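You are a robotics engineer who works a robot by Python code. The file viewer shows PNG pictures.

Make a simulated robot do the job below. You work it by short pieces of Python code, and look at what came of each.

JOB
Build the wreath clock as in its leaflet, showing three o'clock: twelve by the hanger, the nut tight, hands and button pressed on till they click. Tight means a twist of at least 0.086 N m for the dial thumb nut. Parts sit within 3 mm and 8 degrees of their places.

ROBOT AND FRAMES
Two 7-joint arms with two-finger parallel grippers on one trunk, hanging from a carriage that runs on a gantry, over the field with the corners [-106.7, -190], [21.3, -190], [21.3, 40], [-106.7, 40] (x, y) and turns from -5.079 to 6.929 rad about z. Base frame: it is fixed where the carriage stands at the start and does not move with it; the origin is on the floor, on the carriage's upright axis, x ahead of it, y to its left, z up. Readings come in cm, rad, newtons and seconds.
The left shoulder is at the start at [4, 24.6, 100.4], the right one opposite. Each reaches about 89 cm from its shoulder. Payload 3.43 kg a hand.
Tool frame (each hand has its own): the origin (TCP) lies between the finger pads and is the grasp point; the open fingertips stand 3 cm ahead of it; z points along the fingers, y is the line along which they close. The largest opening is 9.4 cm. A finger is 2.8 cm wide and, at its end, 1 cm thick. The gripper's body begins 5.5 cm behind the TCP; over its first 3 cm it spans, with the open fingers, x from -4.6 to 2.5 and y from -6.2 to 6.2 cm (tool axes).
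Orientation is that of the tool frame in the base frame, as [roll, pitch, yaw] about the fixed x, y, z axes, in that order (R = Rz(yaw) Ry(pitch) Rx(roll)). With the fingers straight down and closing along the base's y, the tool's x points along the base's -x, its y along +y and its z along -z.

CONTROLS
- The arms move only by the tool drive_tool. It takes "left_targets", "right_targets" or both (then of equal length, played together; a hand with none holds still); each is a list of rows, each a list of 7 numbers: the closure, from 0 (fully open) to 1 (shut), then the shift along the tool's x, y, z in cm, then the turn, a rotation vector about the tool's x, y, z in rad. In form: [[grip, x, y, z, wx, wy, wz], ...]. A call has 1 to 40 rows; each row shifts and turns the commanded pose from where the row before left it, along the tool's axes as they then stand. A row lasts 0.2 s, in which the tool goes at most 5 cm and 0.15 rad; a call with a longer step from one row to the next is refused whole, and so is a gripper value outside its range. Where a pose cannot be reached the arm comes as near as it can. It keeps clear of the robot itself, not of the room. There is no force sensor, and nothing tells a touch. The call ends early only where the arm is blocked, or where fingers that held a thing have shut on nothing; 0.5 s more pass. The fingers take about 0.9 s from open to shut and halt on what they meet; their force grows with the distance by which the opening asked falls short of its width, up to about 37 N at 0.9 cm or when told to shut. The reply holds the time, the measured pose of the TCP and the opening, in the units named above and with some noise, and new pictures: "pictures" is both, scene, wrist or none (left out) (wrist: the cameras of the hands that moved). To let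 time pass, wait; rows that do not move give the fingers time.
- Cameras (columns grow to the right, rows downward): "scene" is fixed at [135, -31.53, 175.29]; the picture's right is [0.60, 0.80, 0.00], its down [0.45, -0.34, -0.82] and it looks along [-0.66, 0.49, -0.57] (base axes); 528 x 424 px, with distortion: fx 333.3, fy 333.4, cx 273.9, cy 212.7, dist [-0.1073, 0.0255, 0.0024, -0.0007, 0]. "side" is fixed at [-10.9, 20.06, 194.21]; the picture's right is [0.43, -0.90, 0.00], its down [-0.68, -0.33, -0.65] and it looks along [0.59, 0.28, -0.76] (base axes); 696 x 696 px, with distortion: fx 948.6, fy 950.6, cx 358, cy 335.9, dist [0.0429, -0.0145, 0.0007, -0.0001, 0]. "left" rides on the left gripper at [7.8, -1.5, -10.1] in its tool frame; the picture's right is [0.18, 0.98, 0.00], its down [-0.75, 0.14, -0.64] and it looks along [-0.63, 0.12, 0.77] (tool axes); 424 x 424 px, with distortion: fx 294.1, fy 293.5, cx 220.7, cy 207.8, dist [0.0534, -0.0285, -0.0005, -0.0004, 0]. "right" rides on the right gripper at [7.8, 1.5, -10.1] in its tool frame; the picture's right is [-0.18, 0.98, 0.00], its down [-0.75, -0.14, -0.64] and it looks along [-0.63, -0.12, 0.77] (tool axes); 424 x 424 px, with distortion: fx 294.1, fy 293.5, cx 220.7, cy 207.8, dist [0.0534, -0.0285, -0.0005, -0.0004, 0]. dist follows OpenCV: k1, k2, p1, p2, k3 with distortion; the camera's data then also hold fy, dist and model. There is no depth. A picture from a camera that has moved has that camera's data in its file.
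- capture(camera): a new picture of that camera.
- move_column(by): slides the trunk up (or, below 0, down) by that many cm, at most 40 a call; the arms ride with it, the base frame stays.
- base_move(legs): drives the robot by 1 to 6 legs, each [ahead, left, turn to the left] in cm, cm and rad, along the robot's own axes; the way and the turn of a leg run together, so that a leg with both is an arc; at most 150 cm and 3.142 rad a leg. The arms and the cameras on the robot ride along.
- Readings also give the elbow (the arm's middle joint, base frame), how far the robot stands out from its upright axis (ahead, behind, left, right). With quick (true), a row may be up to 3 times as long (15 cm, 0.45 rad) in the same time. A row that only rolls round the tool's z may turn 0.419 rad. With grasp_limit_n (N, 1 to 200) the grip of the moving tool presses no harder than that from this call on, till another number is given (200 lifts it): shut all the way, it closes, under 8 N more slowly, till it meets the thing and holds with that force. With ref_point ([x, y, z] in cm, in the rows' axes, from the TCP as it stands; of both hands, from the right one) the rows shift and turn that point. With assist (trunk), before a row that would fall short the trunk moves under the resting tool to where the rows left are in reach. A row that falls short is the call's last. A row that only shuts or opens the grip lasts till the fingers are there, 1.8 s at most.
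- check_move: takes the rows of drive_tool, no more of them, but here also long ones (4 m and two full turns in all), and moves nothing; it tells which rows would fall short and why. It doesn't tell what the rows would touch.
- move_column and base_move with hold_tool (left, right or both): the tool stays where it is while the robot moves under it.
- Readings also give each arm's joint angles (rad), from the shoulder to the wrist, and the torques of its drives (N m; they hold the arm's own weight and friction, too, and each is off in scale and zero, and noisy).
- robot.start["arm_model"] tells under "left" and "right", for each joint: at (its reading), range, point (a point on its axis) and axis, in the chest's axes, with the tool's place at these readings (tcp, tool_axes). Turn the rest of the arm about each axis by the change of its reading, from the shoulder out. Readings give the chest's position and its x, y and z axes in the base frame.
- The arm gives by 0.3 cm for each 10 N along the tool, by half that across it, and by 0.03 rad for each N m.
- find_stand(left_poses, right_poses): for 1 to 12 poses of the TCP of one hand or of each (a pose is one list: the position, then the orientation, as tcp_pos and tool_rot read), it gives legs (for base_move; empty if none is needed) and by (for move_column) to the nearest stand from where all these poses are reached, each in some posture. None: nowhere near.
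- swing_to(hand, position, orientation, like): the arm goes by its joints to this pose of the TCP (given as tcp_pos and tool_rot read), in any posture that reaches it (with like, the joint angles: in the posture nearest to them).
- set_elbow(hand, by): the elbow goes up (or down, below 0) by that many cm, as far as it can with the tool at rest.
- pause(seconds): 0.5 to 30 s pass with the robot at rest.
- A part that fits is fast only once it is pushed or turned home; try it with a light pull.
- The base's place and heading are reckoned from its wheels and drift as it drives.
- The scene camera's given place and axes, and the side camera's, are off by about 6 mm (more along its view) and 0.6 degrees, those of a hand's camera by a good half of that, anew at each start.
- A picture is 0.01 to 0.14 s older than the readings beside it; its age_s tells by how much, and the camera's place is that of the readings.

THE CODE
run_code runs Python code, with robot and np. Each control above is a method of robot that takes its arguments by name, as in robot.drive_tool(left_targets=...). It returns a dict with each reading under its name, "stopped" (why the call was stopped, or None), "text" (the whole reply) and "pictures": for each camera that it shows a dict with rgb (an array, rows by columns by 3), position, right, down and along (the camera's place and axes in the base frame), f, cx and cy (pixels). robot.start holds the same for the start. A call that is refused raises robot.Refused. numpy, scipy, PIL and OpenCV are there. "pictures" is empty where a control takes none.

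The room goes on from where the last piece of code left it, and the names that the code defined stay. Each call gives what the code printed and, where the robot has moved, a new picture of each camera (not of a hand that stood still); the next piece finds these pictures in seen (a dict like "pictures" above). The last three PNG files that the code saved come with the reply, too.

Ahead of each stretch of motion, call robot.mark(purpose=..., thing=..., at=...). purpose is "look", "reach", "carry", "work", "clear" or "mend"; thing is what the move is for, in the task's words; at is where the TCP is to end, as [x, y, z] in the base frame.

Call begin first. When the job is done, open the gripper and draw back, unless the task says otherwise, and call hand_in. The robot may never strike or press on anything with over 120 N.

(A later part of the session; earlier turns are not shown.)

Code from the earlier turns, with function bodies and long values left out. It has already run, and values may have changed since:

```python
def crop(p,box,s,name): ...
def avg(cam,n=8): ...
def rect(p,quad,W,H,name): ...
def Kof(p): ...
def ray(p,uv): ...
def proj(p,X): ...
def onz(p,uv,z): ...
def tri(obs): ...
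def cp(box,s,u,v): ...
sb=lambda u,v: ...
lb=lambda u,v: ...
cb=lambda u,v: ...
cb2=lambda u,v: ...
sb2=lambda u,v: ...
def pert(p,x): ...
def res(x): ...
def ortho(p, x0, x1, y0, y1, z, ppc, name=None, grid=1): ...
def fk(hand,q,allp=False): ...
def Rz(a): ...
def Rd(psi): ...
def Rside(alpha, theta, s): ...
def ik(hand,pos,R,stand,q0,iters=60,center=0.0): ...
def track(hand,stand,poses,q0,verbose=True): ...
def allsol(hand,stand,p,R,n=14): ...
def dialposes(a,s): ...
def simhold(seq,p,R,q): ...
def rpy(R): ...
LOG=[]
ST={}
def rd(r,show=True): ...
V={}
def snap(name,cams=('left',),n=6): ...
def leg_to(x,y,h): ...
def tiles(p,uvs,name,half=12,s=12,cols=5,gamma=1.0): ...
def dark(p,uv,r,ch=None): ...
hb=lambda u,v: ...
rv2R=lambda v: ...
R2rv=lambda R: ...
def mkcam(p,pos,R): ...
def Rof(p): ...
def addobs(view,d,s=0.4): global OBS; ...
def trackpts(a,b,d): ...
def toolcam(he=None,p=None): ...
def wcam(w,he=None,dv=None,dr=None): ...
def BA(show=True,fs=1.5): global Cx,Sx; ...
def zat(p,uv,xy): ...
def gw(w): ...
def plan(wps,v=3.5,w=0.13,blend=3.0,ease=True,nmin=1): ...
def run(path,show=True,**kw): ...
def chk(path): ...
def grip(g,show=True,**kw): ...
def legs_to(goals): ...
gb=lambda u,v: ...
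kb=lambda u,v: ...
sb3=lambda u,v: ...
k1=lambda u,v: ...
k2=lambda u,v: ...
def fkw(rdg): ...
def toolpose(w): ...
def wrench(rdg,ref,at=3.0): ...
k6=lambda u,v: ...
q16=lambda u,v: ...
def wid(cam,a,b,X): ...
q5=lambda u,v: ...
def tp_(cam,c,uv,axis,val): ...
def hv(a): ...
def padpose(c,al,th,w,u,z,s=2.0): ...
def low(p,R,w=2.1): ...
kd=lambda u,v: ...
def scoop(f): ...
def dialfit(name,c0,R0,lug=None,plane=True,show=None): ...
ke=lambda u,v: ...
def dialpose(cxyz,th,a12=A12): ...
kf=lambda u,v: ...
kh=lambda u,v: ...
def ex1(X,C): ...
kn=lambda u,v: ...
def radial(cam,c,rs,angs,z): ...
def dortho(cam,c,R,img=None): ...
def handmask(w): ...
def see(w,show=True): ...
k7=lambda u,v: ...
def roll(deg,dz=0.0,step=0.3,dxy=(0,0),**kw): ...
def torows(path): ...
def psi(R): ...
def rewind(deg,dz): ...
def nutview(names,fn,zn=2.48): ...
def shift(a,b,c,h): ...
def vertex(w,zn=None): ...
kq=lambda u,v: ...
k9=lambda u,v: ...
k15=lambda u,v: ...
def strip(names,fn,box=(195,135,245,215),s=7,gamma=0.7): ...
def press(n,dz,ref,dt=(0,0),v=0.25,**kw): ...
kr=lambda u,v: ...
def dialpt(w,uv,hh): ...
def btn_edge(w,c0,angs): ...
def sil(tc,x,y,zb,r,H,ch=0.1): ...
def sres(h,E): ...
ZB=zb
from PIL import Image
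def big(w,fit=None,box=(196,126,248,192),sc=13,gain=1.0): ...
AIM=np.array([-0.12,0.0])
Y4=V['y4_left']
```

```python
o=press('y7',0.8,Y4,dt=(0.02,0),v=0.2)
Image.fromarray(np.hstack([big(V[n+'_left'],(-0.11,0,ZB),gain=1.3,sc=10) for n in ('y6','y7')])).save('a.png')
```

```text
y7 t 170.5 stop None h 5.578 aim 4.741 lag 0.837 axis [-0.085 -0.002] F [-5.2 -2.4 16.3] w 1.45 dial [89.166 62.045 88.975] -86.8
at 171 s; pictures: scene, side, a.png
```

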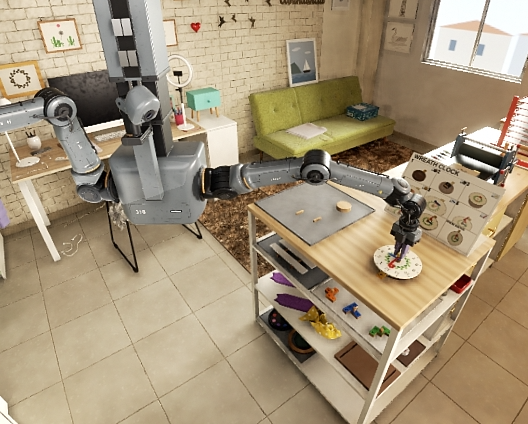

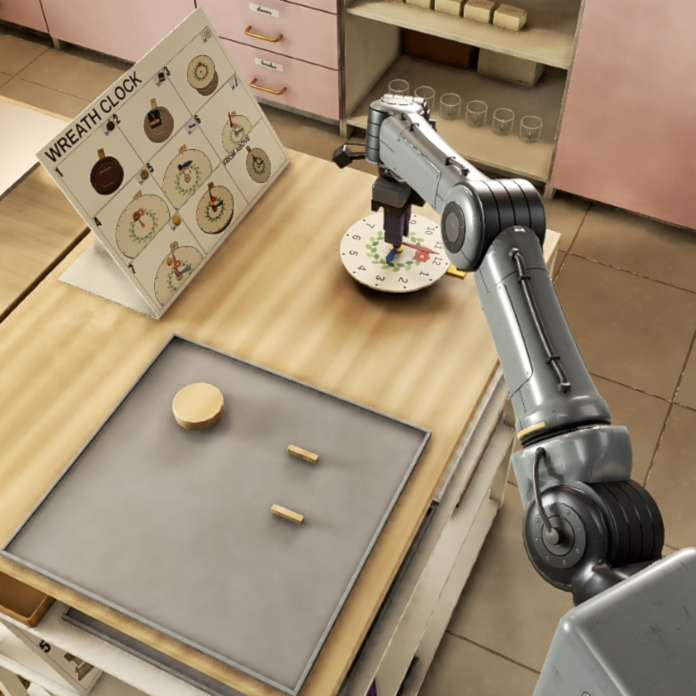

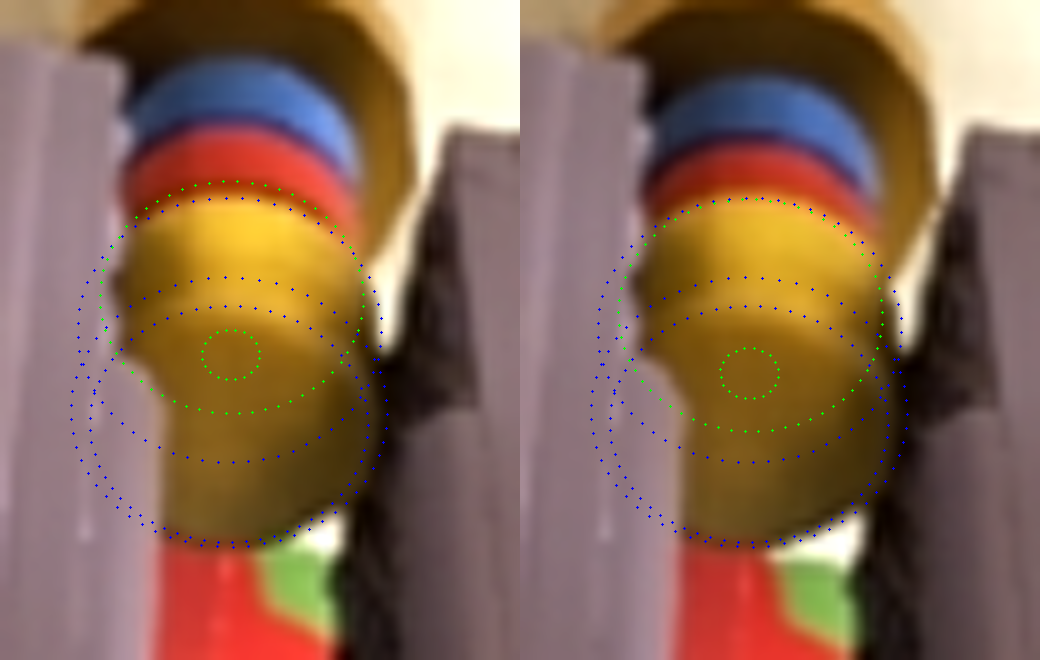

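```python
robot.mark(purpose='work',thing='yellow button',at=list(ST['cp']+[0,0,1.12]))
o=press('y8',-1.12,Y4,v=0.35)
Image.fromarray(np.hstack([big(V[n+'_left'],(-0.11,0,ZB),gain=1.3,sc=10) for n in ('y7','y8')])).save('a.png')
```

```text
y8 t 172.0 stop None h 5.581 aim 5.861 lag -0.280 axis [-0.081  0.001] F [-0.6  0.1 -0.2] w 1.45 dial [89.144 62.06  89.208] -86.9
at 172 s; pictures: scene, left, side, a.png
```

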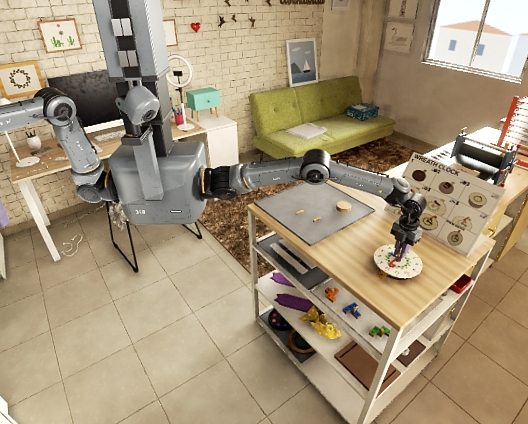

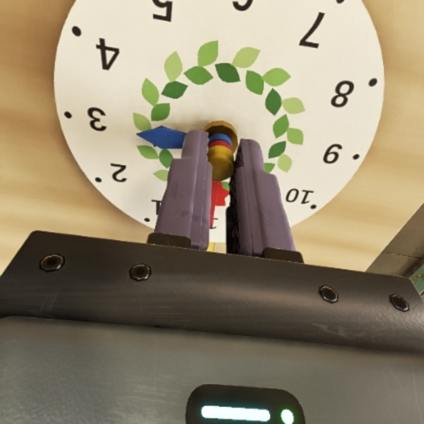

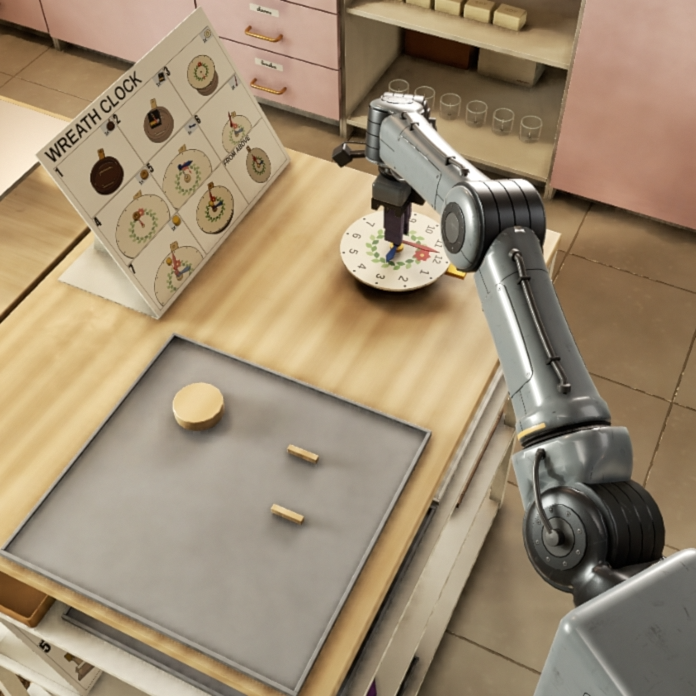

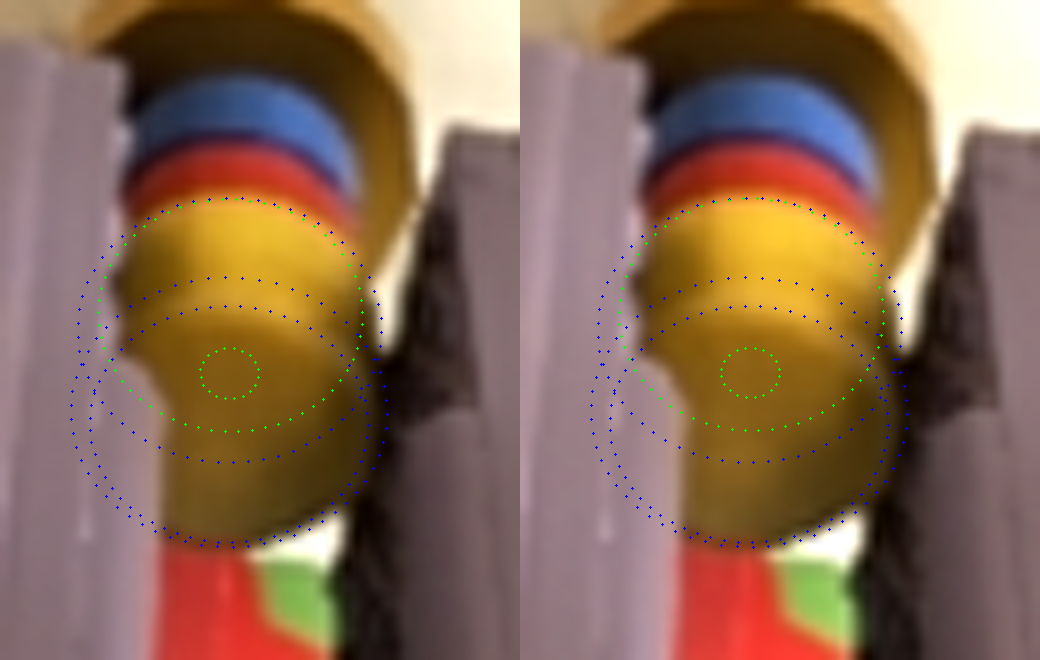

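```python
robot.mark(purpose='work',thing='yellow button',at=list(ST['cp']-[0,0,0.36]))
o=press('y9',0.36,Y4,v=0.3)
END=np.array([85.0,62.0,109.0])
robot.mark(purpose='clear',thing='yellow button',at=list(END))
grip(gw(3.0))
path=plan([(ST['cp']+[0,0,5],None,gw(5)),(END,None,0.0)],v=3.0,blend=2.0)
if 'every' in chk(path):
    run(path)
w=snap('z0',('left','side','scene'))
crop(w,(90,0,350,200),5,'a.png');crop(V['z0_side'],(325,195,485,305),8,'b.png');crop(V['z0_scene'],(360,230,440,295),12,'c.png')
```

```text
y9 t 172.5 stop None h 5.580 aim 5.501 lag 0.079 axis [-0.084  0.002] F [-0.6  0.1  1.8] w 1.45 dial [89.085 62.076 88.979] -86.9
t 173.3 stopped None tcp [89.06 62.15 94.5 ] rot [3.141, 0.001, 1.589] w 2.95 dcmd [ 0.04 -0.07 -0.03] [-0.001 -0.001  0.001]
   q [2.562, 1.093, 1.974, 0.784, 0.534, 1.14, 1.319] tau [7.94, -18.07, 0.41, -7.9, -0.1, 0.16, -0.03] chest [20.99, 1.7, 114.04] base [20.91, 1.76, -0.629]
check: 8 every row is in reach
t 175.3 stopped None tcp [ 84.84  62.03 109.12] rot [3.141, 0.0, 1.591] w 9.39 dcmd [-0.16  0.03  0.12] [ 0.    -0.001  0.003]
   q [2.88, 0.846, 1.73, 0.925, 0.572, 1.307, 1.302] tau [6.03, -18.98, 1.17, -8.8, -0.15, 0.27, -0.05] chest [20.99, 1.7, 114.04] base [20.91, 1.76, -0.629]
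at 175 s; pictures: scene, left, side, a.png, b.png, c.png
```

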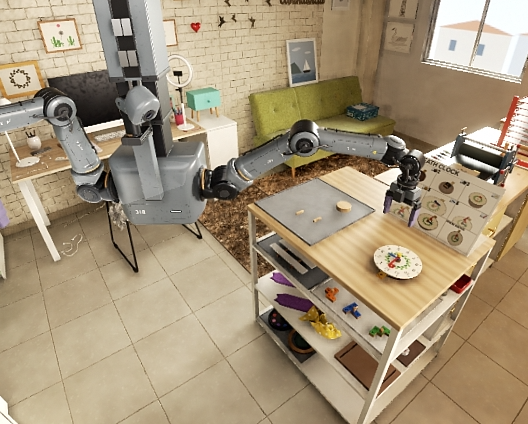

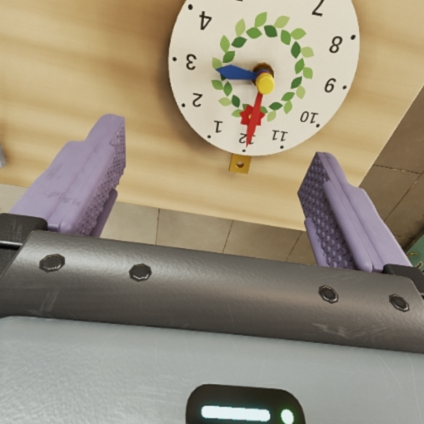

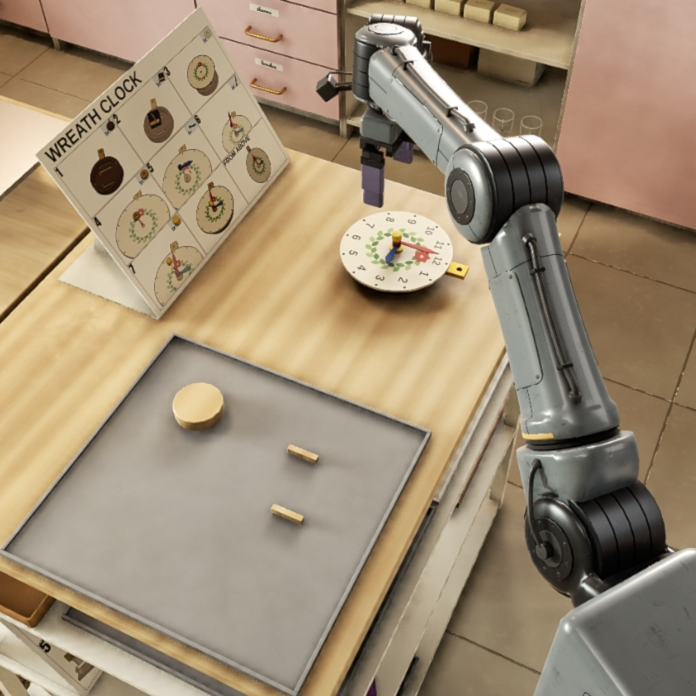

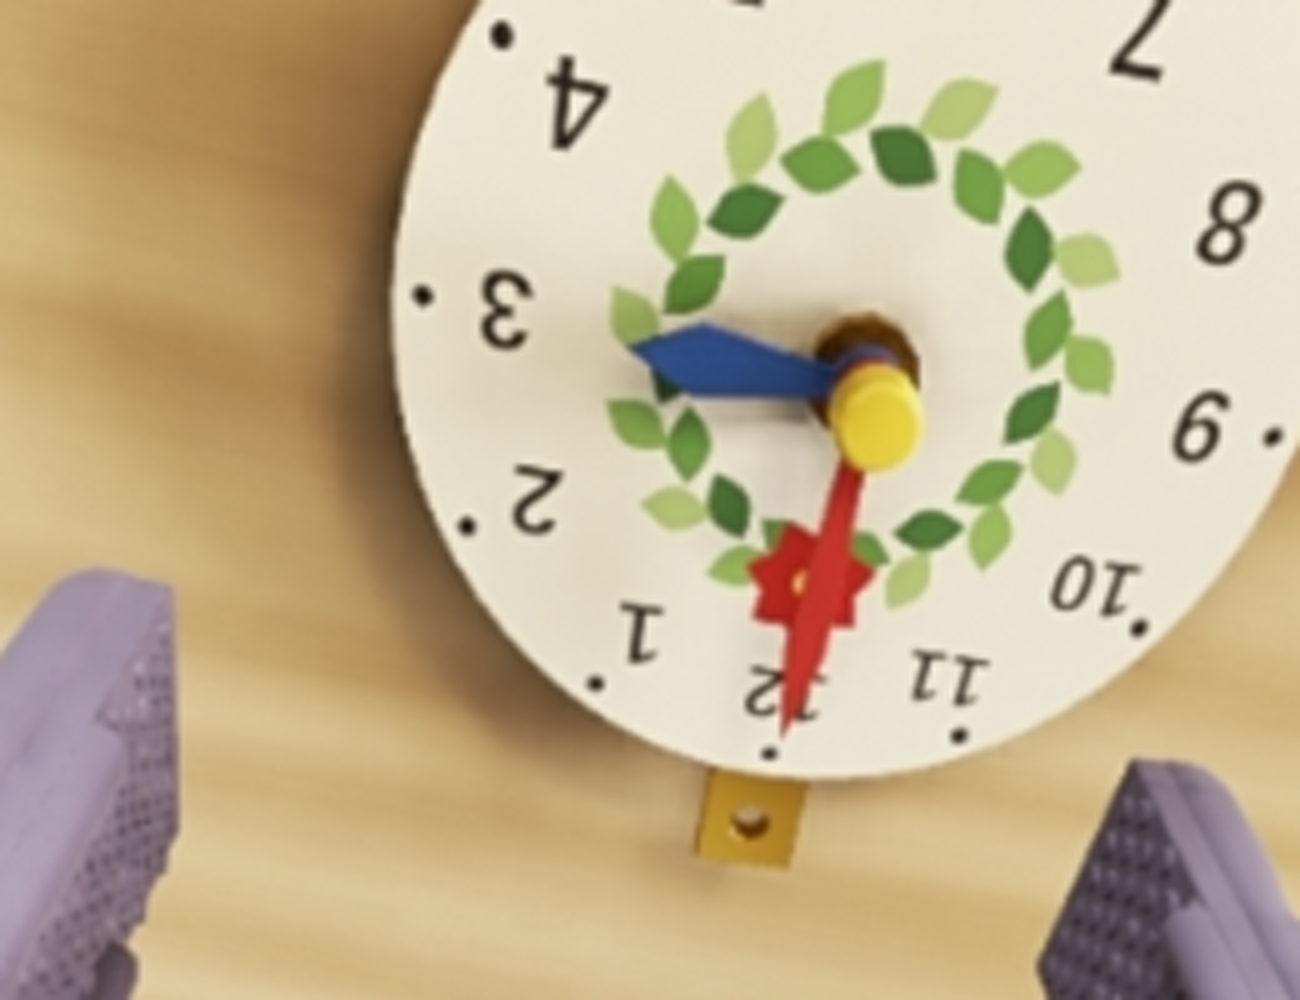

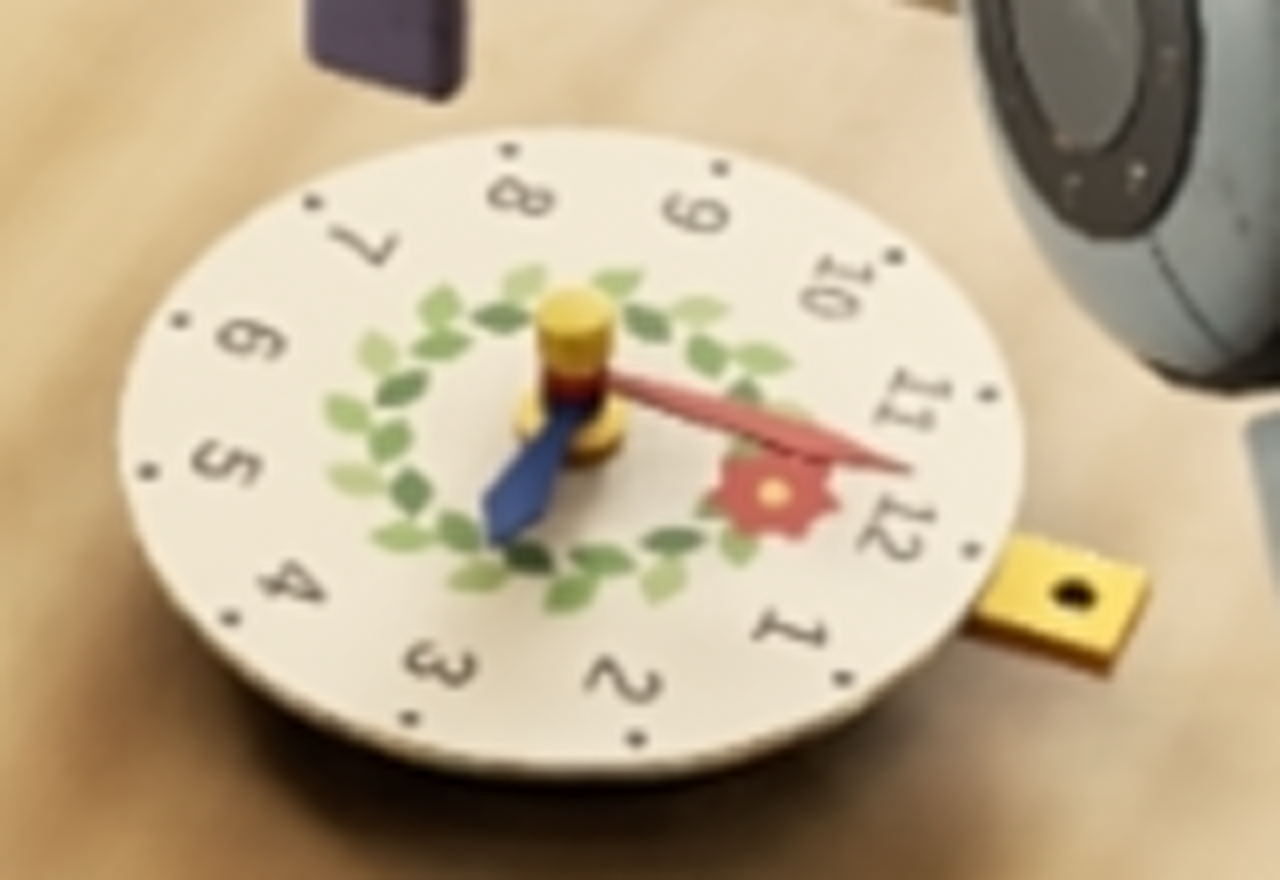

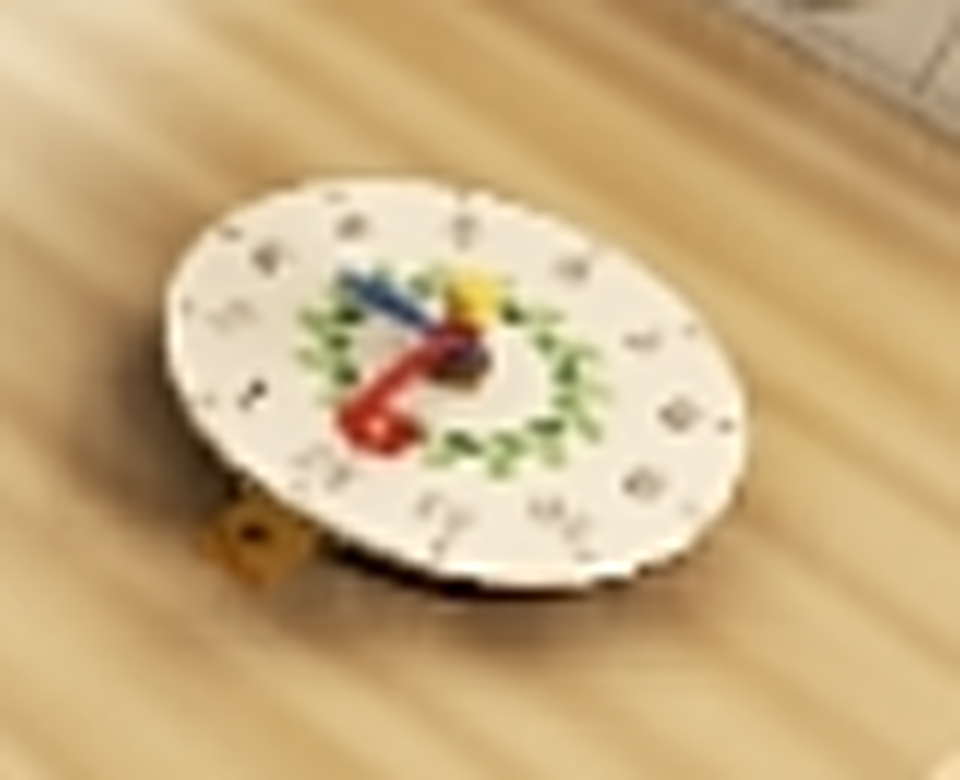

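```python
w=V['z0_left'];o=see(w)
for nm,(u,v),hh in (('12 dot',(769,753),0),('3 dot',(423,295),0),('hanger hole',(750,822),-0.35),('red tip',(782,739),1.8),('blue tip',(627,347),1.15),('button top',(879,429),3.33)):
    d,q=dialpt(w,(90+u/5-0.5,v/5-0.5),hh);print(nm,d.round(2),'angle %.1f'%np.degrees(np.arctan2(d[1],d[0])))
crop(V['z0_side'],(30,0,300,325),4,'a.png')
```

```text
see: n 58 rms 0.10 axis at fingertips [0.034 4.187] h 20.164 dial world [89.14  62.042 88.957] 12 at -87.01 tilt [ 0.001 -0.   ]
12 dot [ 8.44 -0.01 -0.01] angle -0.1
3 dot [-0.   -8.45 -0.01] angle -90.0
hanger hole [10.55 -0.02 -0.36] angle -0.1
red tip [ 7.09 -0.12  1.79] angle -1.0
blue tip [-0.03 -4.57  1.14] angle -90.4
button top [ 0.02 -0.    3.33] angle -9.1
at 175 s; pictures: a.png
```

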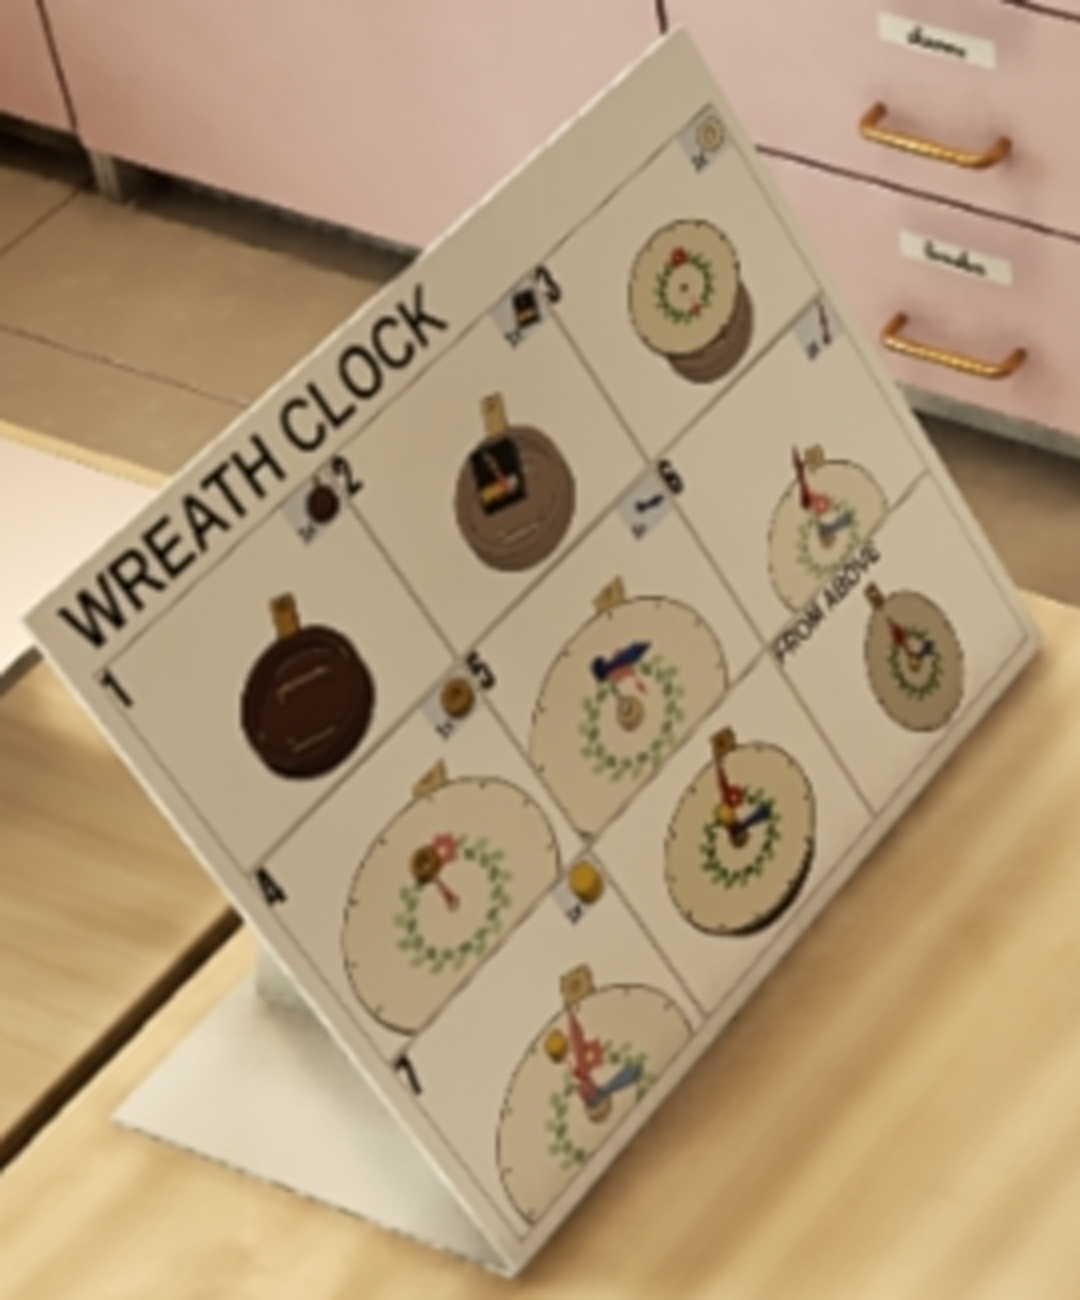

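Request:
hand_in()

```text
Handed in.
```

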